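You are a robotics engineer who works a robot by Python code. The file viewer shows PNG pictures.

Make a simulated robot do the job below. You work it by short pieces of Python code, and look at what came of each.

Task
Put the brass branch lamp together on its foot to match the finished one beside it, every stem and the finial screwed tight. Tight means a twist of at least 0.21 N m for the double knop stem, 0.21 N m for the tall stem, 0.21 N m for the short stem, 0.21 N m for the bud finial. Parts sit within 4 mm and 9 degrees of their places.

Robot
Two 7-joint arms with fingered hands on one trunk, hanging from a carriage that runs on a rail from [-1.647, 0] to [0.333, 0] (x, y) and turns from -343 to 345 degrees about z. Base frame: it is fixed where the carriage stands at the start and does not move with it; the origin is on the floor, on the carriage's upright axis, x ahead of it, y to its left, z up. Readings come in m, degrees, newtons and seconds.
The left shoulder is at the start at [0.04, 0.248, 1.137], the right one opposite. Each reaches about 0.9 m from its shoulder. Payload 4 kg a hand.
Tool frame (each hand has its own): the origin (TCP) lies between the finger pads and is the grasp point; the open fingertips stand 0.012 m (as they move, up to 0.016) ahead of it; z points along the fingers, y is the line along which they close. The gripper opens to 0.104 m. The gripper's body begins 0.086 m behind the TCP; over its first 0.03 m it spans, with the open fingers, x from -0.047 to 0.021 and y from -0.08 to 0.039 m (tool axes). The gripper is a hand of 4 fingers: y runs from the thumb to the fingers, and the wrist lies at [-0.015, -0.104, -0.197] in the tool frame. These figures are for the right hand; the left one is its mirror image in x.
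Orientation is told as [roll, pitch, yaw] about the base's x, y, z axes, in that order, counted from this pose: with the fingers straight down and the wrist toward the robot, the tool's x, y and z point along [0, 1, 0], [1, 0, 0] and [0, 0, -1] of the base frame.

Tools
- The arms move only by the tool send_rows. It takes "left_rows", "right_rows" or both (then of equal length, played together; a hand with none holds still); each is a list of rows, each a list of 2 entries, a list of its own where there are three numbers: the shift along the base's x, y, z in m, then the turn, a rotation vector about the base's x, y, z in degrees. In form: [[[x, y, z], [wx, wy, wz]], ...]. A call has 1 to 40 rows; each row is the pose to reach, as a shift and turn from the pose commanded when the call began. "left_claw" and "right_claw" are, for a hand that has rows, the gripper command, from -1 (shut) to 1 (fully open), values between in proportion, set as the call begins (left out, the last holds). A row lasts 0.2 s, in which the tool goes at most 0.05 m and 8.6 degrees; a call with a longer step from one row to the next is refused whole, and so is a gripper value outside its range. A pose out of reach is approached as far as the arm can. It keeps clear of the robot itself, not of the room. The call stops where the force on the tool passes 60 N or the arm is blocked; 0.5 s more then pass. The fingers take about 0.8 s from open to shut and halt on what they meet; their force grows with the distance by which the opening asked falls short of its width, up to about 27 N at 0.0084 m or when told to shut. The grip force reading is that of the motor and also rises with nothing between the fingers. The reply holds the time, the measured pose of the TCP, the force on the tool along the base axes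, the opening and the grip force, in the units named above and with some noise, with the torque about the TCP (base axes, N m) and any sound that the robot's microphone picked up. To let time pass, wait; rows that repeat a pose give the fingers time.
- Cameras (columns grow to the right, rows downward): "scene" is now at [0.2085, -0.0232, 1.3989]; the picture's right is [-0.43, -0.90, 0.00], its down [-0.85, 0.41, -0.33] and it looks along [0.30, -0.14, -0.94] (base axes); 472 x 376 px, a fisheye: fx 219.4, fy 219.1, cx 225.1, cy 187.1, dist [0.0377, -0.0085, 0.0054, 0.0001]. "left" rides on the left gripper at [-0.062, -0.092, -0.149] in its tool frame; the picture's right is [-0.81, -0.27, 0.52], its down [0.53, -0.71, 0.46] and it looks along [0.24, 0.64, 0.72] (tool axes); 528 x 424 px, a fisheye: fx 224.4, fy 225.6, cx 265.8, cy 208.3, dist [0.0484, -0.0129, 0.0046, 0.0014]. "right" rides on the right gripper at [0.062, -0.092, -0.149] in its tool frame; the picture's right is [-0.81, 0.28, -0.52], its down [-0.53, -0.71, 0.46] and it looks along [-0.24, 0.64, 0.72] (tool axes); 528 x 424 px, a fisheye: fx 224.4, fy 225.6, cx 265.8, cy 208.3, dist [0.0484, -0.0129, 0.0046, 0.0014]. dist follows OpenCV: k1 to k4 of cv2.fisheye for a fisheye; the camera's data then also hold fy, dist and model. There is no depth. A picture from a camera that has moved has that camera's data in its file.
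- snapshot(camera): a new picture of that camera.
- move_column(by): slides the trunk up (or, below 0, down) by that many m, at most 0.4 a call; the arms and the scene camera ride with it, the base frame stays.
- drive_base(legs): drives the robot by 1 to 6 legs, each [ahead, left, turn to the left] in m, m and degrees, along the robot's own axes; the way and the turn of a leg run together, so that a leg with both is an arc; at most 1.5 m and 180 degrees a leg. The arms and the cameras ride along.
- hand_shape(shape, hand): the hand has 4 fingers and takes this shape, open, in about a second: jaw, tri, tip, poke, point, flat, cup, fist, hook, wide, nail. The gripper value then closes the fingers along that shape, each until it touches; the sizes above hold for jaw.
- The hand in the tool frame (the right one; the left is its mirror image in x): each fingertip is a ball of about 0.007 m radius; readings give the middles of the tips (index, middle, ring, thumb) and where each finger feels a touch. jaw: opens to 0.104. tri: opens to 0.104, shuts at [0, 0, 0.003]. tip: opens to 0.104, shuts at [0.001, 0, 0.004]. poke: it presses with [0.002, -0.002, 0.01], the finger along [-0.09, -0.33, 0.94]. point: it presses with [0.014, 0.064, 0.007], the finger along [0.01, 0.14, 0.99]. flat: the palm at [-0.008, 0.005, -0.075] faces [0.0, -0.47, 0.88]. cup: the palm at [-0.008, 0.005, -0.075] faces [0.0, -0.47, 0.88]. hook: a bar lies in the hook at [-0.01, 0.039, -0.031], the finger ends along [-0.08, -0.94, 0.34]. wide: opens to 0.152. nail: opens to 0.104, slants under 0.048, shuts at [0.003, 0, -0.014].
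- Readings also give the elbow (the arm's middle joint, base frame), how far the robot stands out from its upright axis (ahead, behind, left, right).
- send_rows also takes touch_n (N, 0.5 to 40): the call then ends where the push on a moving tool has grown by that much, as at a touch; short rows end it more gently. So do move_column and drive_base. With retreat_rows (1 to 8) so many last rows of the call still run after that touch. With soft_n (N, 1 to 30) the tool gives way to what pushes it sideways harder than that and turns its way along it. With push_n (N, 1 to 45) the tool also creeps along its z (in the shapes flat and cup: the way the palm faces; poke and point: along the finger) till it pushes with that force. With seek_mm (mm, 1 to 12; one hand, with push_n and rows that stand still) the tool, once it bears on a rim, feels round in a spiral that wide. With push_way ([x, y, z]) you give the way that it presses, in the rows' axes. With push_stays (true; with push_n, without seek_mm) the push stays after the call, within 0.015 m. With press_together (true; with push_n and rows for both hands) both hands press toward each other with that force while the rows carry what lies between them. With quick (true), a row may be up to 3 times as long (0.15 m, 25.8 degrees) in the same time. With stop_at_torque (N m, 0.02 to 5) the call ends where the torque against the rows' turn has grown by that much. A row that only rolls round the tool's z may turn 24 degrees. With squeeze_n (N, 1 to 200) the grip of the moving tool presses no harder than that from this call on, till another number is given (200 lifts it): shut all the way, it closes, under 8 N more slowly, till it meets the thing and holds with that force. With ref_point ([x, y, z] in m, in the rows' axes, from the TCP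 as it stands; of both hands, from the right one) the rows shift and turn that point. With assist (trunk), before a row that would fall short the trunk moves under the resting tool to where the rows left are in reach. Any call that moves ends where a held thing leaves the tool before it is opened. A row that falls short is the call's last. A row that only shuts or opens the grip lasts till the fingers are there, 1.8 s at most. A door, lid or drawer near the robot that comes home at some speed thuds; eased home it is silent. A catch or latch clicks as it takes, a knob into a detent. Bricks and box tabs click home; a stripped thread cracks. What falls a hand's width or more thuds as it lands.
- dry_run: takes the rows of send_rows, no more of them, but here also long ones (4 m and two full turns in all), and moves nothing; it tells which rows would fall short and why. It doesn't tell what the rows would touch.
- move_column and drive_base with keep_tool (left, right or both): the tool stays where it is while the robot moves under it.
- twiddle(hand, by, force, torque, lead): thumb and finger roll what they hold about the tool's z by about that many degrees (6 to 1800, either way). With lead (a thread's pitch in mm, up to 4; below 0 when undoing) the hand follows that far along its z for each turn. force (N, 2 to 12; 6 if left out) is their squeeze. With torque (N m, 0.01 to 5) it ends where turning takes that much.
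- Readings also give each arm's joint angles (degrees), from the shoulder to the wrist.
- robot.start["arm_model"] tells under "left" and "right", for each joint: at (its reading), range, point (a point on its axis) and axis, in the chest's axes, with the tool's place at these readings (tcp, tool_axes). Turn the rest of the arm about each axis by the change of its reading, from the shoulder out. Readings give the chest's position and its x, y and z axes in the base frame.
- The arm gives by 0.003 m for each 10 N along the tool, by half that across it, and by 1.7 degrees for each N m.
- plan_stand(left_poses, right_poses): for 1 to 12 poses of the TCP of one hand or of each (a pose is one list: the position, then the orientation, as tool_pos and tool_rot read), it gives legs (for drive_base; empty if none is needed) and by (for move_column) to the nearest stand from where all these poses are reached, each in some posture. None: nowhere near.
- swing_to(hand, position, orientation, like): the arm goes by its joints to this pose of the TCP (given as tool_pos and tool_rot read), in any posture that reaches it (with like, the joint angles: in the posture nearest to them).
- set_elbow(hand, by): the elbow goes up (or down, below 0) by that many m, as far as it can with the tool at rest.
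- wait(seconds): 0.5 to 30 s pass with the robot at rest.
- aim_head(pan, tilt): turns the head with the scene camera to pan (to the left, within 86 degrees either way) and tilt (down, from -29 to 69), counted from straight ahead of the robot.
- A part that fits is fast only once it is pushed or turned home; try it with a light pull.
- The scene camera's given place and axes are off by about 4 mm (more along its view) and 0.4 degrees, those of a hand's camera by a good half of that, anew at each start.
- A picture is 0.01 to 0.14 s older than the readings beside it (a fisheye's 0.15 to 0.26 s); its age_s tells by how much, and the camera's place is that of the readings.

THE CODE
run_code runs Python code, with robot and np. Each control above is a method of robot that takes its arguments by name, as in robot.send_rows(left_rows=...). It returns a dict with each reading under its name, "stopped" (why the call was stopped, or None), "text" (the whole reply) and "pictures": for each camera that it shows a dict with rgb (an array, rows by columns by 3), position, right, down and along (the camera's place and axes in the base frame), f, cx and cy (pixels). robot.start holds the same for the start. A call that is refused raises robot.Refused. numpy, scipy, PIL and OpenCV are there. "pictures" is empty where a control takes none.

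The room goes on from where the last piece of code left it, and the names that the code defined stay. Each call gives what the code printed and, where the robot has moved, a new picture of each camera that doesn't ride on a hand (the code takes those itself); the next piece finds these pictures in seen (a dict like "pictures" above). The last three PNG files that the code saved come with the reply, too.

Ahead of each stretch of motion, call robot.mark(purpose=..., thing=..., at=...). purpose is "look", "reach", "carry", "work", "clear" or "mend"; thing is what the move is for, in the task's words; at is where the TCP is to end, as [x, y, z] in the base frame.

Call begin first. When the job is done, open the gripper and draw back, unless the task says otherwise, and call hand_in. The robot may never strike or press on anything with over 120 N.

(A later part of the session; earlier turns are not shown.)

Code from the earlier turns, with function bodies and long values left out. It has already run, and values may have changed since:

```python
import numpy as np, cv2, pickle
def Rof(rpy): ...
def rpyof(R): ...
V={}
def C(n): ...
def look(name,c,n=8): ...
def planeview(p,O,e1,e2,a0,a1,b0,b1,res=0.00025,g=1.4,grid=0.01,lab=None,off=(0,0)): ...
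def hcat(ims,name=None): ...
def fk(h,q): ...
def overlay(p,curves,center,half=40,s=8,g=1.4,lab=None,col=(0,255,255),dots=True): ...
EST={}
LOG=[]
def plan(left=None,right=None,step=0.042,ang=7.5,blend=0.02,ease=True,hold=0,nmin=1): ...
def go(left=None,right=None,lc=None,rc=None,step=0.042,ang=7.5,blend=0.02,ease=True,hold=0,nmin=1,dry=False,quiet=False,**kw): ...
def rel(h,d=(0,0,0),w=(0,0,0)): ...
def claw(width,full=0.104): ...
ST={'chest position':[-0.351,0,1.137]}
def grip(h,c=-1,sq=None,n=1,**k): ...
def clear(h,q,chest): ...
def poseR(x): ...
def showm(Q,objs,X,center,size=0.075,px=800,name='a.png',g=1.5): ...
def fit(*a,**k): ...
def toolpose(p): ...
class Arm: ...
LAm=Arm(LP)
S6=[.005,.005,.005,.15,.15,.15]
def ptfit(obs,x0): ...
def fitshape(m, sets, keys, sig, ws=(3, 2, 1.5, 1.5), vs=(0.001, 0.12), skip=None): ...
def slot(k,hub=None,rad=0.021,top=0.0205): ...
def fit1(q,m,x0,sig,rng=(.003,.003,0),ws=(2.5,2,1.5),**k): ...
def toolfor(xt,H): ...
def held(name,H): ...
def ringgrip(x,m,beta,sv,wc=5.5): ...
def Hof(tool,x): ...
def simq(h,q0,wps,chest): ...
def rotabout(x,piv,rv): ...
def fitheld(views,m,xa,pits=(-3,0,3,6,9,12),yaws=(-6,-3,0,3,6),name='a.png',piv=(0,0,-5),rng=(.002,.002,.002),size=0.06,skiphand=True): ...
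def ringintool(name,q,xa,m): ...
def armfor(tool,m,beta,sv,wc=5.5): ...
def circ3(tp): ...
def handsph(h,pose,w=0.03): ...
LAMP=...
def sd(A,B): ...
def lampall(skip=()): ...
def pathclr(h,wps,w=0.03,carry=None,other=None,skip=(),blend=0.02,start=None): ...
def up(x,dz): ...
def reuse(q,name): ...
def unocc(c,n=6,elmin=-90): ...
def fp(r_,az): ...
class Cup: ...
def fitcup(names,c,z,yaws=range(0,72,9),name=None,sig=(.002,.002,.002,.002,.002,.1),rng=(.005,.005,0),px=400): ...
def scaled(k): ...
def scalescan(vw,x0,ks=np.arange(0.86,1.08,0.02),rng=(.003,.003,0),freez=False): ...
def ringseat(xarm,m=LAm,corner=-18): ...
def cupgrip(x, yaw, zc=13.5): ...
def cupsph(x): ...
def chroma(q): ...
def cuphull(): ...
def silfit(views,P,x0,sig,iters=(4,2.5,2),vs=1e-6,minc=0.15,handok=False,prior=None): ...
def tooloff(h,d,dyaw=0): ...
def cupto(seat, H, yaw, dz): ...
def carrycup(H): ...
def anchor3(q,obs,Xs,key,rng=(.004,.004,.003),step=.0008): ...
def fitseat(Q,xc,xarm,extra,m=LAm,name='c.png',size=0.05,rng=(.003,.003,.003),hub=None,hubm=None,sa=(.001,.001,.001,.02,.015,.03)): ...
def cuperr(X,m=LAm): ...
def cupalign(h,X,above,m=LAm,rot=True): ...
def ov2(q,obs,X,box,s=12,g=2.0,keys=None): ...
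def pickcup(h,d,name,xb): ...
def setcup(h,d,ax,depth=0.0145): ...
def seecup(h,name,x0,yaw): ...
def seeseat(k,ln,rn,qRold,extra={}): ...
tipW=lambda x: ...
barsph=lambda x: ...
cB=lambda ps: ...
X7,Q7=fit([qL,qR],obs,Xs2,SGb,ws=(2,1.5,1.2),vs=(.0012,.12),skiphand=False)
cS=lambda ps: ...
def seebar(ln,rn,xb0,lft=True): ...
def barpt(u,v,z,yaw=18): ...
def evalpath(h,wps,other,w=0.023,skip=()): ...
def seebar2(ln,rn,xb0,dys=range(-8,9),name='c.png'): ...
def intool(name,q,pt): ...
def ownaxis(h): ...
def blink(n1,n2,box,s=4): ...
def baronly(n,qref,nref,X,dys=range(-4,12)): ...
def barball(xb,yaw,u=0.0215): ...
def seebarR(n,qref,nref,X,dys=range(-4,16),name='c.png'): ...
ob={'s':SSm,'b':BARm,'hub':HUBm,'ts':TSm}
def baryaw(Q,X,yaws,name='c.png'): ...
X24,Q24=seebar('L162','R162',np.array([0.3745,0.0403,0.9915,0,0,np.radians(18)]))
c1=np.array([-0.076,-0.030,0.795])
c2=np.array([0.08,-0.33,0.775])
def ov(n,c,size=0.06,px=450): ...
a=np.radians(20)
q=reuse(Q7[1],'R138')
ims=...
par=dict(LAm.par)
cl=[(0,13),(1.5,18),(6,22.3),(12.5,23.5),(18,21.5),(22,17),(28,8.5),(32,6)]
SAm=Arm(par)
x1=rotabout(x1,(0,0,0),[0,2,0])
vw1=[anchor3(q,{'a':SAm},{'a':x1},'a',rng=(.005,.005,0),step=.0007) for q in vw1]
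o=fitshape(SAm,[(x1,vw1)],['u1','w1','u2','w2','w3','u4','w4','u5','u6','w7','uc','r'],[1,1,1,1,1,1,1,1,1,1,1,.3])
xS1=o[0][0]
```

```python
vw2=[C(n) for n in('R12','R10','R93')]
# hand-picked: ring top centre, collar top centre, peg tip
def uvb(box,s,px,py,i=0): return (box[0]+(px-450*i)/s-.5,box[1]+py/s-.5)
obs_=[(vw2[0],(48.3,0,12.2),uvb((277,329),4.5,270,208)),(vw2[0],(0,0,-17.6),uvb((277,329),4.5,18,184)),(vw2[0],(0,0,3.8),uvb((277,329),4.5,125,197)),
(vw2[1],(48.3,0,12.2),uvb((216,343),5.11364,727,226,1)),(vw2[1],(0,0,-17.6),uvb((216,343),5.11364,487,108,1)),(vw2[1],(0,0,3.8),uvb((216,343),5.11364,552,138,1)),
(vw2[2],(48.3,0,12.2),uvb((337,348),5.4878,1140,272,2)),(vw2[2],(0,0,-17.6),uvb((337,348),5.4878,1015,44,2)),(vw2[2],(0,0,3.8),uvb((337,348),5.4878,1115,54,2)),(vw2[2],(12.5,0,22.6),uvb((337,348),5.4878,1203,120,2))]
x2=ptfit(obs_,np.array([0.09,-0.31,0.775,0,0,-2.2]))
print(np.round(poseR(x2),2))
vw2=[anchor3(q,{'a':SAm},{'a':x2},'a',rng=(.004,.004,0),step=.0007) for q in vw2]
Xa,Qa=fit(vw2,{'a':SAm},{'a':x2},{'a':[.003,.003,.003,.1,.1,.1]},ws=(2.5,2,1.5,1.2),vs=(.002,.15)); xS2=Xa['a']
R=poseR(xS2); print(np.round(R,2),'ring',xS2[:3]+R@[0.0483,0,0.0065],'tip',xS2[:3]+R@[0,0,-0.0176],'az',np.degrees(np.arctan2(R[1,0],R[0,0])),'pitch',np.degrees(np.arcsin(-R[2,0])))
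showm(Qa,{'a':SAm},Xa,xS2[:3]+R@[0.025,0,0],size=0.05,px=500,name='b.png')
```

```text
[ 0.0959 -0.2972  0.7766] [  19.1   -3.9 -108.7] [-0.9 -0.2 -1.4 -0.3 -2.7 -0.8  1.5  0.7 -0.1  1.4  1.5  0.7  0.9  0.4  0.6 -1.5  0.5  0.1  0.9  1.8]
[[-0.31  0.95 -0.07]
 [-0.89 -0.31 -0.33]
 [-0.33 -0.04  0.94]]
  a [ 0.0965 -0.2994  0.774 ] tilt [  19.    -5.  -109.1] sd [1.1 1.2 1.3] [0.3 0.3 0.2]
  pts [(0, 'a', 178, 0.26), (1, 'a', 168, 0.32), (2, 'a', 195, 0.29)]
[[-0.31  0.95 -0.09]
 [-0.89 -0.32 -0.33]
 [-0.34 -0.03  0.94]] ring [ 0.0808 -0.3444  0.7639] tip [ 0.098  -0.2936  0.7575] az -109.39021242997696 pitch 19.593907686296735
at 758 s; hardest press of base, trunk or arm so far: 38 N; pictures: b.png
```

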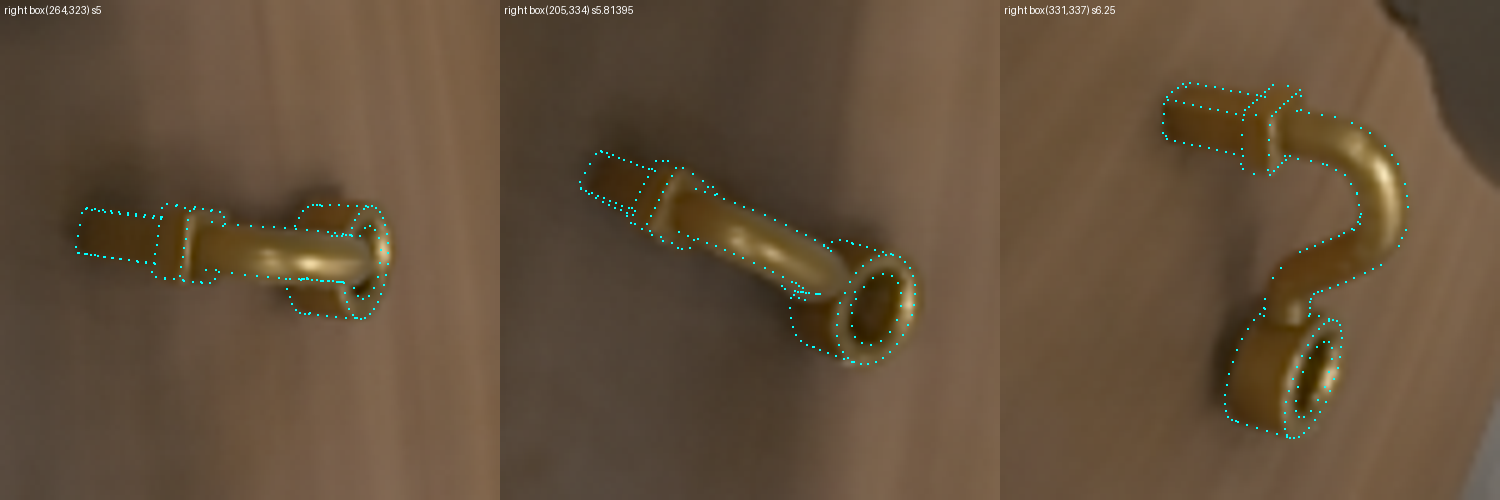

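```python
last=None
for r in LOG:
    t=r['clock']
    if 318<t<492:
        print(round(t,1),np.round(r['chest position'],2)[[0,2]],'L',np.round(r['left_tool_pos'],3),np.round(r['left_tool_rot']).astype(int),round(r['left_width']*1e3),round(r['left_finger_force']),r['left_shape'],'R',np.round(r['right_tool_pos'],3),np.round(r['right_tool_rot']).astype(int),round(r['right_width']*1e3),round(r['right_finger_force']),r['right_shape'],'S' if r['stopped'] else '')
```

```text
[-60  -2 -52] 3 11 tri R [0.196 0.084 0.894] [ 22 -34  10] 39 0 tri 
372.2 [-0.21  1.47] L [0.163 0.15  0.89 ] [-60  -2 -52] 2 9 tri R [0.196 0.084 0.894] [ 22 -34   9] 11 6 tri 
373.7 [-0.21  1.47] L [0.164 0.15  0.891] [-60  -2 -52] 30 0 tri R [0.196 0.084 0.894] [ 22 -34  10] 12 8 tri 
375.0 [-0.21  1.47] L [0.194 0.172 0.914] [-60  -2 -52] 30 0 tri R [0.196 0.084 0.893] [ 22 -34  10] 12 8 tri 
379.3 [-0.21  1.47] L [0.238 0.126 0.871] [0 0 5] 30 0 tri R [ 0.401 -0.05   0.943] [ 4  5 -6] 12 8 tri 
381.0 [-0.21  1.47] L [0.238 0.126 0.871] [0 0 5] 30 0 tri R [ 0.395 -0.05   0.939] [ 8  3 -5] 12 8 tri 
382.8 [-0.21  1.47] L [0.238 0.126 0.871] [0 0 5] 30 0 tri R [ 0.395 -0.046  0.936] [ 8  3 -5] 12 8 tri 
384.8 [-0.21  1.47] L [0.238 0.126 0.871] [0 0 5] 30 0 tri R [ 0.396 -0.049  0.919] [ 8  3 -5] 12 8 tri 
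386.2 [-0.21  1.47] L [0.238 0.126 0.871] [0 0 5] 30 0 tri R [ 0.396 -0.049  0.919] [ 8  3 -5] 31 0 tri 
388.9 [-0.21  1.46] L [0.239 0.126 0.871] [0 0 5] 30 0 tri R [ 0.272 -0.181  0.795] [  0   4 -38] 31 0 tri 
390.1 [-0.21  1.46] L [0.239 0.126 0.872] [0 0 5] 30 0 tri R [ 0.271 -0.179  0.775] [  0   2 -38] 27 0 tri 
391.4 [-0.21  1.46] L [0.239 0.126 0.871] [0 0 5] 30 0 tri R [ 0.272 -0.179  0.772] [  0   2 -38] 27 0 tri S
393.2 [-0.21  1.46] L [0.239 0.126 0.872] [0 0 5] 30 0 tri R [ 0.272 -0.179  0.772] [  0   2 -38] 3 10 tri 
396.2 [-0.21  1.46] L [0.213 0.103 0.907] [26 47 76] 38 0 tri R [0.226 0.018 0.878] [ 48   4 -48] 3 10 tri 
397.8 [-0.21  1.46] L [0.188 0.08  0.888] [29 49 81] 38 0 tri R [0.226 0.018 0.877] [ 48   4 -48] 3 10 tri 
398.7 [-0.21  1.46] L [0.186 0.082 0.886] [29 49 81] 17 0 tri R [0.226 0.018 0.877] [ 48   4 -48] 3 11 tri 
399.5 [-0.21  1.46] L [0.186 0.082 0.886] [29 49 81] 14 6 tri R [0.226 0.018 0.877] [ 48   4 -48] 3 10 tri 
400.7 [-0.21  1.46] L [0.186 0.082 0.885] [29 49 81] 11 6 tri R [0.226 0.018 0.878] [ 48   4 -48] 30 0 tri 
401.4 [-0.21  1.46] L [0.186 0.082 0.885] [29 49 81] 12 9 tri R [0.226 0.018 0.878] [ 48   4 -48] 30 0 tri 
403.5 [-0.21  1.46] L [0.186 0.082 0.886] [29 49 81] 12 7 tri R [0.246 0.03  0.881] [ 48   4 -48] 30 0 tri 
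404.4 [-0.21  1.46] L [0.186 0.082 0.886] [29 49 81] 12 10 tri R [0.246 0.03  0.881] [ 48   4 -48] 30 0 tri 
405.7 [-0.21  1.46] L [0.186 0.082 0.886] [29 49 81] 12 10 tri R [0.241 0.024 0.882] [ 48   4 -48] 30 0 tri 
407.6 [-0.21  1.46] L [0.186 0.082 0.885] [29 49 81] 12 10 tri R [0.217 0.018 0.855] [ 38  16 -53] 30 0 tri 
408.4 [-0.21  1.46] L [0.186 0.082 0.885] [29 49 81] 12 10 tri R [0.219 0.02  0.86 ] [ 38  16 -53] 30 0 tri 
410.3 [-0.21  1.46] L [0.186 0.082 0.886] [29 49 81] 12 10 tri R [0.219 0.02  0.86 ] [ 38  16 -53] 3 10 tri 
411.6 [-0.21  1.46] L [0.186 0.082 0.886] [29 49 81] 38 0 tri R [0.219 0.021 0.86 ] [ 38  16 -53] 4 9 tri 
413.7 [-0.21  1.46] L [0.186 0.082 0.886] [29 49 81] 38 0 tri R [0.216 0.017 0.891] [ 48 -11 -58] 4 10 tri 
414.3 [-0.21  1.46] L [0.186 0.08  0.884] [29 49 81] 38 0 tri R [0.216 0.017 0.891] [ 48 -11 -58] 4 10 tri 
416.2 [-0.21  1.46] L [0.186 0.08  0.883] [29 49 81] 11 8 tri R [0.216 0.017 0.891] [ 48 -11 -58] 4 10 tri 
417.6 [-0.21  1.46] L [0.186 0.08  0.883] [29 49 81] 11 11 tri R [0.216 0.017 0.891] [ 48 -11 -58] 32 0 tri 
418.5 [-0.21  1.46] L [0.186 0.08  0.883] [29 49 81] 11 10 tri R [0.191 0.006 0.917] [ 48 -11 -58] 32 0 tri 
423.7 [-0.21  1.46] L [0.458 0.067 0.943] [  3   1 -36] 11 10 tri R [ 0.345 -0.054  0.916] [ -5 -31 -41] 32 0 tri 
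425.0 [-0.21  1.46] L [0.453 0.065 0.938] [ -1  -1 -35] 11 10 tri R [ 0.345 -0.054  0.916] [ -5 -31 -41] 32 0 tri 
425.8 [-0.21  1.46] L [0.453 0.067 0.938] [ -1   1 -34] 11 10 tri R [ 0.345 -0.054  0.916] [ -5 -31 -41] 32 0 tri 
427.0 [-0.21  1.46] L [0.453 0.068 0.933] [ -1   1 -34] 11 11 tri R [ 0.345 -0.054  0.916] [ -5 -31 -41] 32 0 tri 
428.2 [-0.21  1.46] L [0.454 0.066 0.928] [ -1   1 -34] 11 10 tri R [ 0.345 -0.054  0.916] [ -5 -31 -41] 32 0 tri 
429.8 [-0.21  1.46] L [0.453 0.067 0.918] [ -1   1 -34] 11 11 tri R [ 0.345 -0.054  0.916] [ -5 -31 -41] 32 0 tri 
431.4 [-0.21  1.46] L [0.453 0.067 0.917] [ -1   1 -34] 33 0 tri R [ 0.345 -0.054  0.916] [ -5 -31 -41] 32 0 tri 
433.1 [-0.21  1.46] L [0.441 0.151 1.001] [  0   0 -60] 33 0 tri R [ 0.345 -0.054  0.916] [ -5 -31 -41] 32 0 tri 
435.1 [-0.44  1.46] L [0.21 0.15 1.  ] [  0   0 -60] 33 0 tri R [ 0.116 -0.055  0.916] [ -5 -31 -41] 32 0 tri 
438.6 [-0.44  1.46] L [-0.085  0.055  0.953] [  23  -27 -142] 36 0 tri R [ 0.046 -0.148  0.799] [ 0 -4 37] 32 0 tri 
439.4 [-0.44  1.46] L [-0.085  0.055  0.953] [  23  -27 -142] 36 0 tri R [ 0.049 -0.144  0.78 ] [ 0 -4 37] 32 0 tri 
440.7 [-0.44  1.46] L [-0.085  0.055  0.953] [  23  -27 -142] 36 0 tri R [ 0.051 -0.144  0.774] [ 0 -4 36] 32 0 tri S
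441.8 [-0.44  1.46] L [-0.086  0.055  0.953] [  23  -27 -142] 36 0 tri R [ 0.051 -0.145  0.773] [ 0 -2 37] 20 6 tri 
442.7 [-0.44  1.46] L [-0.085  0.056  0.953] [  23  -27 -142] 36 0 tri R [ 0.051 -0.144  0.773] [ 0 -2 37] 13 10 tri 
444.3 [-0.44  1.46] L [-0.085  0.055  0.953] [  23  -27 -142] 36 0 tri R [ 0.054 -0.149  0.802] [ 0 -2 37] 0 4 tri S
445.8 [-0.44  1.46] L [-0.085  0.055  0.953] [  23  -27 -142] 36 0 tri R [ 0.046 -0.134  0.797] [ 3 -1 12] 21 0 tri 
446.7 [-0.44  1.46] L [-0.085  0.055  0.953] [  23  -27 -142] 36 0 tri R [ 0.045 -0.137  0.784] [ 3 -1 12] 21 0 tri 
448.4 [-0.44  1.46] L [-0.085  0.055  0.953] [  23  -27 -141] 36 0 tri R [ 0.047 -0.137  0.772] [ 2 -1 12] 21 0 tri S
449.6 [-0.44  1.46] L [-0.085  0.055  0.953] [  23  -27 -142] 36 0 tri R [ 0.047 -0.136  0.772] [ 2 -1 13] 8 9 tri 
450.6 [-0.44  1.46] L [-0.085  0.055  0.953] [  23  -27 -142] 36 0 tri R [ 0.047 -0.136  0.773] [ 2 -1 13] 6 10 tri 
452.0 [-0.44  1.46] L [-0.085  0.055  0.953] [  23  -27 -142] 36 0 tri R [ 0.048 -0.14   0.803] [ 2 -1 12] 5 10 tri 
457.6 [-0.44  1.46] L [-0.12   0.022  0.923] [  34  -17 -146] 36 0 tri R [-0.051 -0.019  0.904] [-65   1 172] 6 10 tri 
458.8 [-0.44  1.46] L [-0.116 -0.003  0.895] [  38  -20 -145] 36 0 tri R [-0.051 -0.019  0.904] [-65   1 172] 6 10 tri 
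460.6 [-0.44  1.46] L [-0.116 -0.003  0.895] [  38  -20 -145] 15 7 tri R [-0.051 -0.019  0.904] [-65   1 172] 6 10 tri 
461.1 [-0.44  1.46] L [-0.116 -0.003  0.895] [  38  -20 -145] 16 7 tri R [-0.051 -0.019  0.904] [-65   1 172] 6 10 tri 
461.8 [-0.44  1.46] L [-0.116 -0.003  0.895] [  38  -20 -145] 14 9 tri R [-0.051 -0.019  0.904] [-65   1 172] 6 10 tri 
463.1 [-0.44  1.46] L [-0.116 -0.003  0.894] [  38  -20 -145] 14 9 tri R [-0.051 -0.019  0.904] [-65   1 172] 23 0 tri 
464.0 [-0.44  1.46] L [-0.116 -0.003  0.895] [  38  -20 -145] 14 9 tri R [-0.053 -0.046  0.918] [-65   1 172] 23 0 tri 
469.8 [-0.44  1.46] L [0.025 0.013 0.967] [   1    1 -112] 14 14 tri R [ 0.076 -0.09   0.852] [ 24  -8 -12] 23 0 tri 
471.8 [-0.21  1.46] L [0.255 0.012 0.968] [   1    1 -112] 14 14 tri R [ 0.307 -0.089  0.854] [ 24  -8 -12] 23 0 tri 
473.9 [-0.21  1.46] L [0.288 0.011 0.948] [   1    1 -112] 14 12 tri R [ 0.337 -0.084  0.829] [ 24  -8 -12] 23 0 tri 
475.4 [-0.21  1.46] L [0.288 0.011 0.948] [   1    1 -112] 14 12 tri R [ 0.331 -0.082  0.832] [ 35  -6 -10] 23 0 tri 
476.6 [-0.21  1.46] L [0.281 0.012 0.938] [   6    0 -110] 14 12 tri R [ 0.331 -0.082  0.832] [ 35  -6 -10] 23 0 tri 
477.5 [-0.21  1.46] L [0.284 0.011 0.938] [   6    1 -110] 14 12 tri R [ 0.331 -0.082  0.832] [ 35  -6 -10] 23 0 tri 
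478.6 [-0.21  1.46] L [0.283 0.011 0.932] [   7    1 -110] 13 11 tri R [ 0.331 -0.082  0.832] [ 35  -6 -10] 23 0 tri 
481.2 [-0.21  1.46] L [0.282 0.008 0.933] [   7    1 -110] 13 11 tri R [ 0.332 -0.082  0.832] [ 35  -6 -10] 23 0 tri 
482.3 [-0.21  1.46] L [0.283 0.009 0.932] [   7    1 -110] 13 12 tri R [ 0.332 -0.082  0.832] [ 35  -6 -10] 23 0 tri 
483.2 [-0.21  1.46] L [0.282 0.009 0.932] [   7    1 -110] 14 11 tri R [ 0.332 -0.082  0.832] [ 35  -6 -10] 23 0 tri 
486.0 [-0.21  1.46] L [0.283 0.01  0.93 ] [   7    1 -110] 14 12 tri R [ 0.331 -0.082  0.832] [ 35  -6 -10] 23 0 tri 
488.1 [-0.21  1.46] L [0.284 0.009 0.924] [   6    1 -110] 14 12 tri R [ 0.331 -0.082  0.832] [ 35  -6 -10] 23 0 tri
at 758 s; hardest press of base, trunk or arm so far: 38 N; pictures: none, as the robot has not moved
```

```python
BARX=np.array([0.3748,0.0403,0.9918,0,0,np.radians(19.7)])
def uslot(k): return slot(k,BARX,0.021,0.0203)
LAMP['bar']=barsph(BARX)
chest=np.array(ST['chest position'])
def rep(h,q0,wps,chest,lab):
    q,m_,a_,e=simq(h,q0,wps,chest); p,R,_,_=fk(h,q); err=np.linalg.norm(p+chest-wps[-1][0])
    print(lab,h,'m%d j6min %d err %.3f'%(m_,a_,err),np.round(q),np.round(e[-1],2),'ymin',round(e[:,1].min(),2),np.round(clear(h,q,chest),3)); return q
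qL0=np.array(ST['left_joint angles']); qR0=np.array(ST['right_joint angles'])
def yawpath(p0,y0,p1,y1,n=4,zup=0): return [(np.array(p0)*(1-t)+np.array(p1)*t+[0,0,zup*4*t*(1-t)],Rof([0,0,y0+(y1-y0)*t])) for t in np.linspace(0,1,n+1)[1:]]
for cx in(-0.21,-0.35):
    ch=np.array([cx,0,1.462]); pL=fk('left',qL0)[0]+ch
    for y in(128,110,90):
        q=rep('left',qL0,yawpath(pL,-23,[-0.1,-0.03,0.80],y,6,0.03),ch,'L pick1 yaw %d base %.2f'%(y,cx))
for cx in(-0.21,-0.27):
  ch=np.array([cx,0,1.462]); pR=fk('right',qR0)[0]+ch
  for y in(-60,-80,-100,-110):
    x=uslot(2); ring=x[:3]+poseR(x)@[0.0483,0,0.009+0.03]
    rep('right',qR0,yawpath(pR,-13,ring,y,4),ch,'R place k2 yaw %d base %.2f'%(y,cx))
for cx in(-0.21,-0.15,-0.1):
  ch=np.array([cx,0,1.462]); pR=fk('right',qR0)[0]+ch
  for y in(72,90,108):
    x=uslot(0); ring=x[:3]+poseR(x)@[0.0483,0,0.009]
    rep('right',qR0,yawpath(pR,-13,ring,y,4),ch,'R place k0 yaw %d base %.2f'%(y,cx))
```

```text
L pick1 yaw 128 base -0.21 left m-6 j6min 62 err 0.000 [ -17.  -19.  -41.   64.  -28. -103.  178.] [-0.23  0.13  1.17] ymin 0.13 [0.209 0.099 0.329]
L pick1 yaw 110 base -0.21 left m2 j6min 62 err 0.000 [ -16.  -16.  -50.   63.  -31. -103.  169.] [-0.23  0.14  1.16] ymin 0.14 [0.197 0.08  0.356]
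L pick1 yaw 90 base -0.21 left m6 j6min 62 err 0.000 [ -15.  -12.  -59.   65.  -35. -102.  157.] [-0.23  0.16  1.16] ymin 0.16 [0.196 0.059 0.392]
L pick1 yaw 128 base -0.35 left m-1 j6min 62 err 0.000 [   6.  -24.  -33.   44.  -23. -101.  174.] [-0.25  0.1   1.18] ymin 0.1 [0.209 0.098 0.329]
L pick1 yaw 110 base -0.35 left m1 j6min 62 err 0.000 [   4.  -21.  -42.   47.  -26. -101.  162.] [-0.27  0.11  1.17] ymin 0.11 [0.197 0.08  0.356]
L pick1 yaw 90 base -0.35 left m6 j6min 62 err 0.000 [  2. -17. -52.  53. -29. -99. 149.] [-0.28  0.13  1.16] ymin 0.13 [0.196 0.059 0.392]
R place k2 yaw -60 base -0.21 right m4 j6min 43 err 0.000 [  25.  -18.  -37.   72.  -36. -107.   91.] [-0.02 -0.13  1.2 ] ymin -0.31 [0.168 0.255 0.274]
R place k2 yaw -80 base -0.21 right m-2 j6min 43 err 0.000 [  30.  -25.  -30.   60.  -40. -113.  107.] [-0.   -0.1   1.23] ymin -0.31 [0.168 0.285 0.275]
R place k2 yaw -100 base -0.21 right m-7 j6min 43 err 0.000 [  38.  -30.  -19.   47.  -40. -117.  126.] [ 0.02 -0.08  1.26] ymin -0.31 [0.168 0.328 0.27 ]
R place k2 yaw -110 base -0.21 right m-8 j6min 43 err 0.000 [  43.  -32.  -13.   39.  -38. -118.  136.] [ 0.04 -0.07  1.28] ymin -0.31 [0.168 0.353 0.265]
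R place k2 yaw -60 base -0.27 right m2 j6min 43 err 0.000 [  36.  -20.  -33.   56.  -32. -101.   93.] [-0.03 -0.12  1.24] ymin -0.31 [0.199 0.283 0.281]
R place k2 yaw -80 base -0.27 right m-4 j6min 43 err 0.000 [  46.  -27.  -24.   37.  -34. -104.  112.] [-0.01 -0.09  1.29] ymin -0.31 [0.2   0.335 0.282]
R place k2 yaw -100 base -0.27 right m-113 j6min 43 err 0.019 [ 70. -33. -10.  -3. -26. -98. 138.] [ 0.01 -0.08  1.33] ymin -0.31 [0.2   0.362 0.277]
R place k2 yaw -110 base -0.27 right m-1283 j6min 43 err 0.846 [-840. -407.  738.  149. 1219.  374.  331.] [-0.45 -0.09  1.28] ymin -0.54 [0.2   0.417 0.629]
R place k0 yaw 72 base -0.21 right m15 j6min 43 err 0.000 [ 59.  -8. -51.  25.  71. -54. -58.] [ 0.11 -0.18  1.31] ymin -0.32 [0.163 0.328 0.115]
R place k0 yaw 90 base -0.21 right m-3205 j6min 43 err 0.167 [ 3309.  3225. -1190.  -380.  2310.   646.  1327.] [ 0.04 -0.05  1.32] ymin -0.57 [0.168 0.382 0.065]
R place k0 yaw 108 base -0.21 right m-1381 j6min 43 err 0.732 [-1039.   756. -1528.   396.  1266.   866. -1525.] [-0.15 -0.29  1.14] ymin -0.49 [-0.056  0.101  0.113]
R place k0 yaw 72 base -0.15 right m29 j6min 43 err 0.000 [ 49.   6. -59.  58.  65. -55. -38.] [ 0.15 -0.26  1.26] ymin -0.32 [0.116 0.328 0.112]
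R place k0 yaw 90 base -0.15 right m24 j6min 43 err 0.000 [ 54.   1. -59.  44.  78. -63. -64.] [ 0.16 -0.23  1.29] ymin -0.32 [0.145 0.328 0.112]
R place k0 yaw 108 base -0.15 right m8 j6min 43 err 0.001 [ 65. -14. -58.  10.  88. -72. -96.] [ 0.18 -0.16  1.33] ymin -0.33 [0.149 0.328 0.123]
R place k0 yaw 72 base -0.10 right m35 j6min 43 err 0.000 [ 45.  13. -62.  73.  60. -56. -28.] [ 0.18 -0.29  1.24] ymin -0.32 [0.079 0.328 0.097]
R place k0 yaw 90 base -0.10 right m32 j6min 43 err 0.000 [ 49.  10. -63.  64.  75. -61. -52.] [ 0.2  -0.28  1.26] ymin -0.33 [0.097 0.328 0.09 ]
R place k0 yaw 108 base -0.10 right m26 j6min 43 err 0.000 [ 54.   4. -65.  51.  85. -70. -75.] [ 0.21 -0.24  1.28] ymin -0.34 [0.13  0.328 0.097]
at 758 s; hardest press of base, trunk or arm so far: 38 N; pictures: none, as the robot has not moved
```

```python
for n in V:
    if n[0]=='L' and n[1:].isdigit() and 104<=int(n[1:])<=118: print(n,np.round(toolpose(V[n])[0],3),np.round(rpyof(toolpose(V[n])[1])))
q=C('L107'); tp_,tR=toolpose(V['L107'])
# where the short arm's peg would be for several grips, in this picture
cv=[]
for b in(35,52,70):
    x=armfor((tp_,tR),SAm,b,1); cv.append(np.array([x[:3]+poseR(x)@[0,0,w] for w in np.linspace(-0.0176,0,8)]))
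    x=armfor((tp_,tR),SAm,b,-1); cv.append(np.array([x[:3]+poseR(x)@[0,0,w] for w in np.linspace(-0.0176,0,8)]))
overlay(q,cv,tp_,130,3.5,lab='L107').save('b.png')
```

```text
L104 [0.287 0.013 0.947] [   1.    1. -112.]
L105 [0.287 0.013 0.947] [   1.    1. -112.]
L106 [0.282 0.011 0.938] [   6.    0. -110.]
L107 [0.284 0.011 0.932] [   6.    1. -110.]
L108 [0.283 0.008 0.932] [   6.    1. -110.]
L109 [0.284 0.008 0.931] [   7.    1. -110.]
L110 [0.284 0.01  0.93 ] [   7.    1. -110.]
L111 [0.284 0.009 0.924] [   7.    1. -110.]
L112 [0.286 0.011 0.914] [   7.    1. -110.]
L113 [0.138 0.066 0.82 ] [ -0.  -0. -34.]
L114 [0.137 0.065 0.786] [  0.   0. -32.]
L115 [0.137 0.065 0.786] [  0.   0. -32.]
L116 [0.462 0.068 0.947] [-1.  5. -2.]
L117 [0.458 0.067 0.943] [-0.  4. -2.]
L118 [0.456 0.069 0.932] [-0.  4. -2.]
at 758 s; hardest press of base, trunk or arm so far: 38 N; pictures: b.png
```

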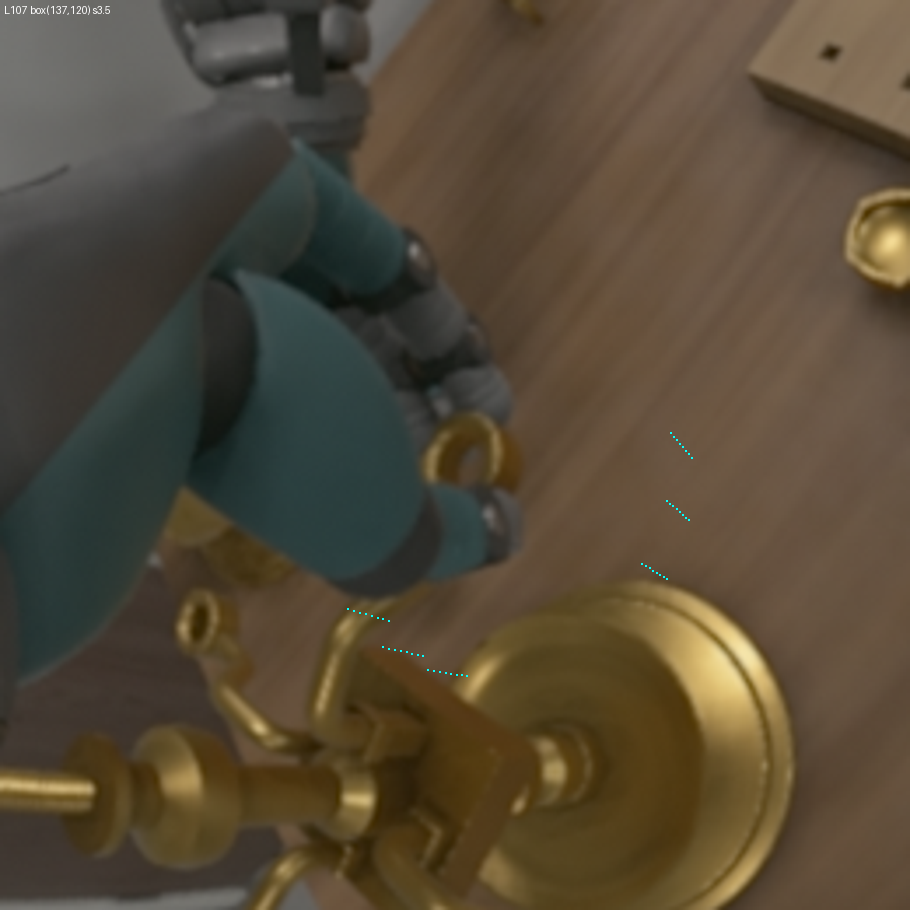

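```python
for r in LOG:
    t=r['clock']
    if 318<t<372:
        print(round(t,1),np.round(r['chest position'],2)[[0,2]],'L',np.round(r['left_tool_pos'],4),np.round(r['left_tool_rot']).astype(int),round(r['left_width']*1e3),round(r['left_finger_force']),r['left_shape'],r['left_force'],[None if x is None else np.round(np.array(x)*1e3,1).tolist() for x in r.get('left_touch',[])],'R',np.round(r['right_tool_pos'],2),'S' if r['stopped'] else '')
```

```text
318.1 [-0.21  1.42] L [0.3703 0.0403 0.9722] [  0   0 -32] 47 0 tri [-0.8, 0.0, -0.1] [] R [ 0.3  -0.09  0.88] 
321.2 [-0.21  1.42] L [0.1726 0.1287 0.8269] [-21   0 -88] 47 0 tri [0.3, 0.4, 0.9] [] R [ 0.04 -0.03  0.84] 
323.5 [-0.21  1.42] L [0.1595 0.1274 0.796 ] [-21  -1 -88] 26 0 tri [-0.9, -0.1, 0.7] [] R [ 0.05 -0.03  0.81] 
325.6 [-0.21  1.42] L [0.1594 0.1273 0.7959] [-21  -1 -88] 3 6 tri [-0.1, -0.6, -0.3] [] R [ 0.05 -0.03  0.81] 
327.0 [-0.21  1.42] L [0.1604 0.1322 0.7893] [-21  -1 -88] 13 0 tri [0.3, -0.3, -0.3] [] R [ 0.05 -0.03  0.81] 
329.2 [-0.21  1.42] L [0.2079 0.1349 0.7808] [ -3   2 -44] 38 0 tri [0.3, -0.7, 0.7] [] R [-0.   -0.03  0.8 ] 
330.8 [-0.21  1.42] L [0.2075 0.1351 0.7734] [ -3   2 -44] 39 0 tri [0.1, -0.3, 1.6] [None, [13.2, 24.5, 12.0], None, None] R [-0.   -0.03  0.8 ] S
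332.5 [-0.21  1.42] L [0.2072 0.1353 0.773 ] [ -3   2 -44] 14 7 tri [0.5, -0.5, -0.5] [[-6.4, 7.4, 3.5], [6.9, 9.0, 2.8], None, [0.7, -10.8, 2.8]] R [-0.   -0.03  0.8 ] 
335.1 [-0.21  1.42] L [0.2069 0.1352 0.8127] [ -3   2 -44] 11 22 tri [0.0, 0.8, -0.5] [[-5.8, 6.2, 4.4], [9.2, 8.5, 3.0], None, [1.6, -9.8, 2.9]] R [-0.   -0.03  0.84] 
337.8 [-0.21  1.42] L [0.3012 0.1896 0.8989] [  0   0 -75] 10 22 tri [0.0, -0.1, -1.8] [[-5.6, 5.1, 3.0], [9.2, 9.3, 2.8], None, [2.7, -10.2, 2.8]] R [ 0.17 -0.06  0.85] S
338.5 [-0.21  1.42] L [0.3015 0.1899 0.8989] [  0   0 -75] 11 15 tri [0.1, -0.4, -0.3] [[-4.6, 6.2, 3.6], [8.6, 8.1, 3.5], None, [2.4, -9.7, 3.0]] R [ 0.17 -0.06  0.85] S
339.9 [-0.21  1.42] L [0.2642 0.11   0.8404] [  0   0 -75] 10 8 tri [-0.9, -0.2, -1.0] [[-4.7, 6.5, 4.0], [6.3, 8.8, 3.6], None, [1.3, -11.3, 2.7]] R [ 0.17 -0.06  0.85] 
342.2 [-0.21  1.41] L [0.2639 0.1096 0.8403] [  0   0 -75] 10 8 tri [-0.4, -0.9, -0.2] [[-5.4, 6.2, 4.1], [7.3, 8.7, 4.6], None, [1.3, -11.5, 3.4]] R [ 0.17 -0.06  0.85] 
346.9 [-0.21  1.42] L [0.342  0.1302 0.9517] [ 0  0 58] 12 8 tri [0.3, -0.1, -1.0] [[-5.2, 7.3, 5.0], [7.9, 9.6, 3.8], None, [1.6, -10.2, 3.1]] R [ 0.27 -0.07  0.85] 
348.2 [-0.21  1.42] L [0.3436 0.1243 0.9416] [-1 -1 58] 12 8 tri [0.1, -0.1, -0.4] [[-6.2, 6.5, 3.2], [8.3, 9.7, 2.7], None, [1.7, -9.9, 3.0]] R [ 0.27 -0.07  0.85] 
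349.8 [-0.21  1.42] L [0.3444 0.1246 0.9344] [-1 -1 58] 12 8 tri [0.3, 0.3, 0.4] [[-5.9, 5.8, 4.0], [7.8, 9.1, 2.3], None, [2.4, -10.4, 2.7]] R [ 0.27 -0.07  0.85] 
351.2 [-0.21  1.42] L [0.3454 0.1266 0.9347] [-1 -1 58] 12 8 tri [-0.6, 0.1, -0.4] [[-5.7, 5.7, 4.4], [8.1, 8.3, 3.1], None, [1.0, -10.3, 2.6]] R [ 0.27 -0.07  0.85] 
353.2 [-0.21  1.42] L [0.3439 0.1253 0.9209] [-1 -4 59] 12 8 tri [-0.7, -0.2, -0.2] [[-5.5, 5.4, 3.5], [8.4, 9.1, 2.9], None, [0.9, -9.9, 2.7]] R [ 0.27 -0.07  0.85] 
354.2 [-0.21  1.42] L [0.3433 0.1247 0.9194] [ 1 -4 59] 11 8 tri [-0.3, 0.7, 0.6] [[-6.7, 6.5, 4.0], [7.7, 9.3, 2.6], None, [1.1, -9.8, 3.8]] R [ 0.27 -0.07  0.85] 
355.4 [-0.21  1.42] L [0.3431 0.1244 0.9191] [ 1 -4 59] 34 0 tri [-0.4, -0.4, -0.8] [] R [ 0.27 -0.07  0.85] 
356.7 [-0.21  1.46] L [0.343  0.1236 0.9684] [ 1 -4 59] 34 0 tri [-0.4, 0.1, -0.2] [] R [ 0.27 -0.07  0.9 ] 
360.4 [-0.21  1.47] L [0.2536 0.0066 0.795 ] [  0  -4 -38] 26 0 tri [0.8, -0.4, 0.6] [] R [ 0.25 -0.14  0.9 ] 
361.7 [-0.21  1.47] L [0.2519 0.008  0.7751] [  0  -4 -37] 26 0 tri [0.2, 0.0, -0.9] [] R [ 0.25 -0.14  0.9 ] 
363.0 [-0.21  1.47] L [0.253  0.0075 0.773 ] [  0  -4 -37] 26 0 tri [0.0, 0.4, 0.6] [None, None, None, [-4.2, -25.4, 12.3]] R [ 0.25 -0.14  0.9 ] S
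364.3 [-0.21  1.46] L [0.2529 0.0078 0.7727] [  0  -4 -37] 4 9 tri [-0.4, 0.1, 0.2] [[-8.6, 5.0, 4.5], [8.1, 3.8, 3.7], None, [0.8, -4.9, 3.0]] R [ 0.25 -0.14  0.9 ] 
365.7 [-0.21  1.47] L [0.2489 0.0113 0.8093] [  0  -4 -37] 2 10 tri [0.9, -0.5, -1.2] [[-9.1, 6.0, 4.0], [8.6, 4.2, 4.1], None, [0.2, -4.1, 4.3]] R [ 0.25 -0.14  0.9 ] 
368.9 [-0.21  1.47] L [0.1632 0.1497 0.8905] [-60  -2 -52] 3 10 tri [0.6, -0.2, -1.0] [[-8.9, 5.5, 3.3], [8.7, 2.4, 2.8], None, [0.3, -4.8, 4.5]] R [0.18 0.07 0.93] 
370.6 [-0.21  1.47] L [0.1636 0.15   0.8906] [-60  -2 -52] 3 11 tri [-0.4, 0.2, -0.9] [[-8.7, 5.4, 3.4], [8.6, 2.8, 3.6], None, [0.3, -4.7, 3.9]] R [0.2  0.08 0.89]
at 758 s; hardest press of base, trunk or arm so far: 38 N; pictures: none, as the robot has not moved
```

```python
xS1v=np.array([xS1[0],xS1[1],0.7832,0,0,xS1[5]]); ring1=xS1[:3]+poseR(xS1)@[0.0483,0,0.009]; print(ring1)
g1=ringgrip(xS1v,SAm,56,1,wc=8.5); g1=(np.r_[ring1[:2],0.7955],g1[1]); print(g1[0],rpyof(g1[1]))
p0,R0=EST['left']; pre1=(g1[0]+[0,0,0.03],g1[1])
wl=[(p0+[0,0,0.06],R0),(np.array([0.29,0.09,1.11]),Rof([0,0,-45])),(np.array([0.05,0.06,0.98]),Rof([0,0,-90])),(pre1[0]+[0.015,0.01,0.04],g1[1]),pre1]
RH=handsph('right',EST['right'],0.023)
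pathclr('left',wl,0.046,other=RH,skip=('ss',)); 
q1=rep('left',ST['left_joint angles'],wl+[g1],chest,'pick')
H1=Hof(g1,xS1v); xt=uslot(2); xt[2]+=0.0176+0.012; t1=toolfor(xt,H1); print(t1[0],rpyof(t1[1]))
wb=[(g1[0]+[0,0,0.06],g1[1]),(np.array([0.08,0.06,0.98]),Rof([0,0,-112])),(t1[0]+[-0.04,0.035,0.02],t1[1]),t1]
q2=rep('left',q1,wb,chest,'place'); print(sd(handsph('left',t1,0.012),RH),sd(handsph('left',toolfor(uslot(2),H1),0.035),RH),sd(handsph('left',toolfor(uslot(2),H1),0.035),lampall()))
go(left=wl+[g1],dry=True)
```

```text
[-0.1002 -0.03    0.7901]
[-0.1002 -0.03    0.7955] [   0.        0.     -124.5272]
left hand-lamp/fin/zmin[/load-lamp/zmin][/other] [0.022 0.172 0.814 0.023] at [0.   0.   0.99 0.45]
pick left m20 j6min 40 err 0.000 [ 19.  24. -93.  88.  56. -41. -63.] [-0.07  0.35  1.17] ymin 0.35 [0.378 0.103 0.377]
[0.3091 0.0172 1.054 ] [   0.     0.  -104.3]
place left m31 j6min 40 err 0.000 [ 54.  23. -68.  75.  90. -69. -65.] [0.09 0.35 1.29] ymin 0.35 [0.508 0.361 0.261]
0.05430691573090411 0.039227061834030214 0.02433181124366166
19 rows: every row is in reach
left fingertips at the last pose, as now bent (base frame): [[-0.117, -0.039, 0.791], [-0.104, -0.05, 0.792], [-0.078, -0.041, 0.861], [-0.09, -0.014, 0.792]]
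at 758 s; hardest press of base, trunk or arm so far: 38 N; pictures: scene
```

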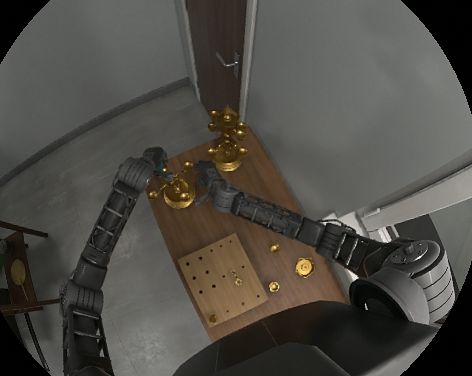

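```python
wl=[(p0+[0,0,0.072],R0),(np.array([0.28,0.12,1.115]),Rof([0,0,-45])),(np.array([0.05,0.10,0.99]),Rof([0,0,-90])),(pre1[0]+[0.015,0.012,0.04],g1[1]),pre1]
pathclr('left',wl,0.042,other=RH)
rows,tg=plan(wl); r=robot.dry_run(**rows); print(r['text'][:30]); assert 'every row' in r['text']
robot.mark(purpose='clear',thing='short stem',at=[float(v) for v in wl[0][0]])
grip('left',claw(0.042),n=2)
robot.mark(purpose='reach',thing='first short arm',at=[float(v) for v in g1[0]])
go(left=wl,hold=2)
look('L164','left'); look('R164','right')
q=C('L164'); xa=fit1(q,SAm,xS1,[.003,.003,.0004,.02,.02,.03],rng=(.005,.005,0))
H=ringintool('L164',q,xa,SAm)
qR=anchor3(reuse(Q24[1],'R164'),ob,{**X24,'b':BARX},'hub',rng=(.002,.002,.002),step=.0005)
X26,Q26=fit([qR],ob,{**X24,'b':BARX},{'s':[.0007,.0007,.0005,.005,.005],'b':[.001,.001,.0005,.005,.005,.03],'hub':[.0003,.0003,.0003,.002,.002,.01],'ts':[.0005,.0005,.0005,.003,.003]},ws=(1.6,1.3,1.2),vs=(.001,.1),skiphand=False)
hcat([showm([q],{'a':SAm},{'a':xa},xa[:3]+poseR(xa)@[0.025,0,0.01],size=0.05,px=750,name=None),showm(Q26,ob,X26,np.array([0.3728,0.0396,1.02]),size=0.06,px=750,name=None)],'c.png')
```

```text
left hand-lamp/fin/zmin[/load-lamp/zmin][/other] [0.004 0.173 0.815 0.06 ] at [0.   0.   1.   0.45]
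every row is in reach
left fin
t 759.3 stopped: None chest [-0.2074, -0.0004, 1.4622]
  left [0.3707, 0.0399, 1.0463] [0.0, 0.2, -23.3] F [0.3, 1.3, -0.1] T [0.01, -0.01, -0.01] w 0.0434 g 0.1 tri q [39.3, 24.0, -57.2, 90.4, 26.5, -62.4, 31.5] elb [0.038, 0.3553, 1.2352]
  > left_mean force: [-1.02, -0.33, 0.32]
  > left joints allow a turn about the tool's z of: [110.0, -130.0]
  tips [[-0.0088, 0.0279, 0.0036], [0.0088, 0.0277, 0.0026], [0.0244, -0.0071, -0.0571], [-0.0002, -0.0296, 0.0021]]
t 763.9 stopped: None chest [-0.2074, -0.0004, 1.4621]
  left [-0.101, -0.031, 0.8255] [0.1, 0.2, -125.1] F [-0.3, 0.4, 0.0] T [0.0, 0.02, -0.02] w 0.0434 g 0.0 tri q [17.8, 26.1, -90.6, 95.1, 52.0, -45.5, -59.5] elb [-0.0744, 0.3626, 1.1724]
  > left_mean force: [-0.08, -0.05, 0.02]
  > left joints allow a turn about the tool's z of: [140.0, -100.0]
  a [-0.0511 -0.0312  0.7832] tilt [ -3.3  -1.9 179.2] sd [0.1 0.3 0.4] [0.9 0.7 0.5]
  pts [(0, 'a', 134, 0.36)]
ring in tool [-0.5 -0.4 37.9] [-0.058 -0.035 -0.998]
  s [0.3723 0.0381 1.0127] tilt [-0.1 -0.2  0. ] sd [0.5 0.3 0.3] [0.2 0.3 0. ]
  b [0.3751 0.0401 0.9912] tilt [-0.  -0.1 19.6] sd [0.6 0.4 0.3] [0.3 0.3 0.3]
  hub [0.373  0.0399 0.8844] tilt [ 0. -0. 16.] sd [0.3 0.2 0.3] [0.1 0.1 0.3]
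  ts [0.3726 0.0389 0.9046] tilt [-0. -0. -0.] sd [0.4 0.3 0.4] [0.2 0.2 0. ]
  pts [(0, 's', 110, 0.31), (0, 'b', 110, 0.21), (0, 'hub', 194, 0.3), (0, 'ts', 118, 0.26)]
at 764 s; hardest press of base, trunk or arm so far: 38 N; pictures: scene, c.png
```

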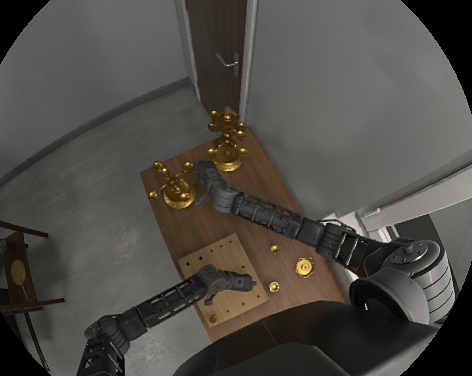

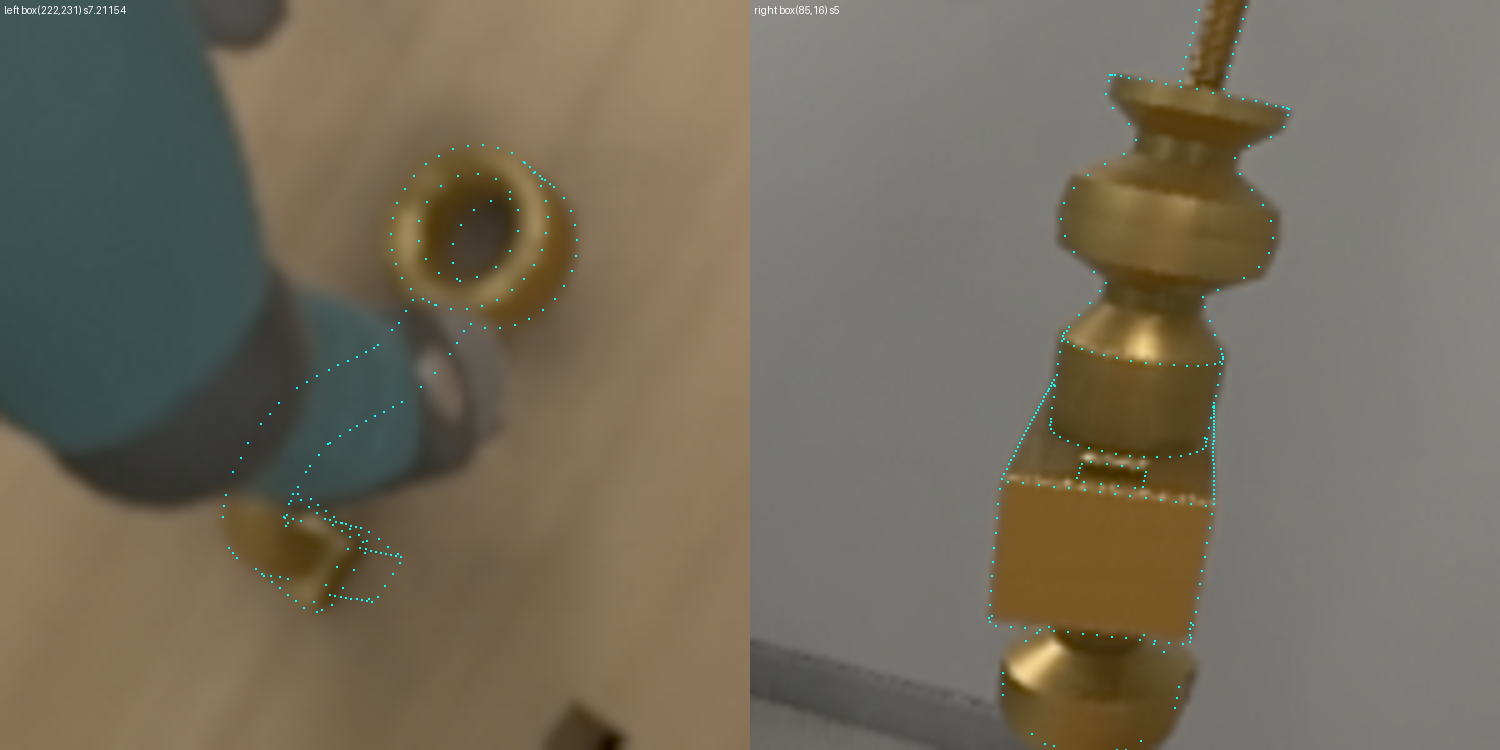

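```python
BARX=X26['b'].copy(); BARX[2]=0.9916
t1_=tooloff('left',(-0.9,-0.8,10)); t2_=tooloff('left',(-0.9,-0.8,26)); t3_=tooloff('left',(-0.9,-0.8,33))
r=go(left=[t1_,t2_],step=0.013,blend=0.004,lc=claw(0.034),quiet=True)
r=go(left=[t3_],step=0.002,ease=False,touch_n=1.5)
```

```text
t 766.3 stopped: stopped in row 4 (left hand): the force on the tool changed by as much as was asked; the commanded pose now lies on the row's line, as far along as the tool got chest [-0.2074, -0.0004, 1.462]
  left [-0.1009, -0.0289, 0.7953] [0.0, 0.3, -125.1] F [-0.6, 0.7, 0.5] T [-0.03, 0.0, -0.01] w 0.0363 g 0.1 tri q [17.2, 24.1, -91.1, 88.6, 54.7, -42.1, -64.0] elb [-0.0734, 0.3501, 1.1657]
  > left_touch: [-, [0.0129, 0.0228, 0.0122], -, -]
  > left joints allow a turn about the tool's z of: [120.0, -90.0]
  > stopped in row 4 (left hand): the force on the tool changed by as much as was asked; the commanded pose now lies on the row's line, as far along as the tool got
at 766 s; hardest press of base, trunk or arm so far: 38 N; pictures: scene
```

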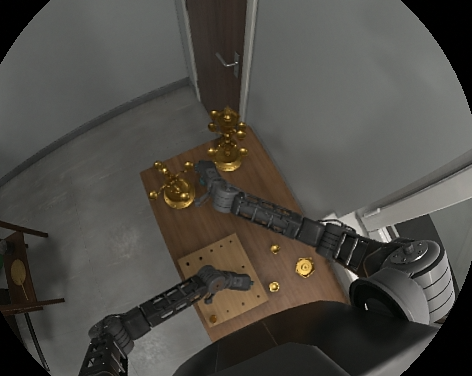

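```python
r=grip('left',-1,sq=9,n=4); print(circ3(r['left_fingertips']))
look('L165','left'); q=C('L165'); xa2=fit1(q,SAm,xa,[.002,.002,.0006,.04,.04,.03],rng=(.002,.002,0))
H=ringintool('L165',q,xa2,SAm)
showm([q],{'a':SAm},{'a':xa2},xa2[:3]+poseR(xa2)@[0.025,0,0.01],size=0.05,px=750,name='c.png')
```

```text
t 768.5 stopped: None chest [-0.2076, -0.0005, 1.462]
  left [-0.1013, -0.0293, 0.7955] [-0.1, 0.3, -125.1] F [-0.2, 0.3, -0.1] T [-0.01, 0.02, 0.02] w 0.0167 g 9.3 tri q [17.2, 24.1, -91.1, 88.6, 54.8, -42.2, -64.0] elb [-0.0734, 0.3501, 1.1657]
  > left_mean force: [-0.59, -0.17, 0.66]
  > left_touch: [[-0.0057, 0.0061, 0.0037], [0.0061, 0.0082, 0.0034], -, [0.0013, -0.013, 0.002]]
  > left joints allow a turn about the tool's z of: [120.0, -90.0]
  tips [[-0.008, 0.0118, 0.0042], [0.0094, 0.0122, 0.0021], [0.0245, -0.0067, -0.061], [0.0008, -0.0176, 0.0022]]
(array([ 1. , -1.5]), np.float64(16.1))
  a [-0.0513 -0.0295  0.7828] tilt [ -3.8  -3.  180.4] sd [0.2 0.5 0.5] [1.2 1.  0.7]
  pts [(0, 'a', 100, 0.35)]
ring in tool [0.9 0.8 9.4] [-0.082 -0.032 -0.996]
at 768 s; hardest press of base, trunk or arm so far: 38 N; pictures: scene, c.png
```

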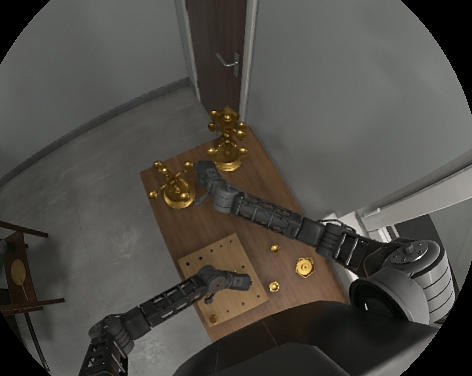

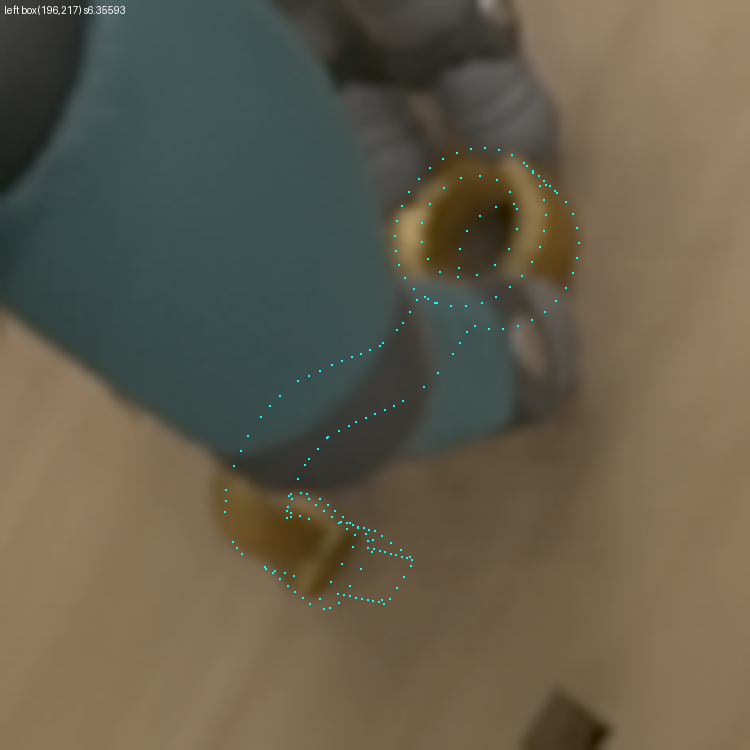

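```python
robot.mark(purpose='carry',thing='first short arm to the near socket of the bar hub',at=[0.309,0.017,1.022])
r=go(left=[rel('left',[0,0,0.026])],step=0.005,ease=False,touch_n=5,hold=1); print(circ3(r['left_fingertips']))
look('L166','left'); q=C('L166')
x0=held('L166',H); x0=rotabout(x0,(48.3,0,9),[0,0,0])
xa3,Qh=fitheld([q],SAm,x0,pits=(-9,-6,-3,0,3),yaws=(-3,0,3),name='c.png',piv=(48.3,0,9),size=0.05,skiphand=False)
H1=ringintool('L166',Qh[0],xa3,SAm)
```

```text
t 769.9 stopped: stopped in row 5 (left hand): the held thing left the tool; the commanded pose is now the measured one chest [-0.2074, -0.0005, 1.4621]
  left [-0.1003, -0.0289, 0.8102] [0.0, 0.3, -125.1] F [0.3, -0.4, -0.3] T [0.02, -0.02, -0.03] w 0.0001 g 0.1 tri q [17.5, 25.3, -90.8, 91.9, 53.4, -43.8, -61.8] elb [-0.0725, 0.3572, 1.172]
  > left joints allow a turn about the tool's z of: [130.0, -90.0]
  > stopped in row 5 (left hand): the held thing left the tool; the commanded pose is now the measured one
(array([-0.1, -0.3]), np.float64(10.3))
[(357, 0, -3), (345, 3, -3), (327, 0, 0), (323, -6, -3)]
  a [-0.052  -0.0292  0.7961] tilt [ -6.3  -2.8 178.8] sd [1.  1.1 1.2] [1.  0.9 0.6]
  pts [(0, 'a', 87, 0.34)]
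ring in tool [-0.5  0.  10.7] [-0.102 -0.068 -0.992]
at 770 s; hardest press of base, trunk or arm so far: 38 N; pictures: scene, c.png
```

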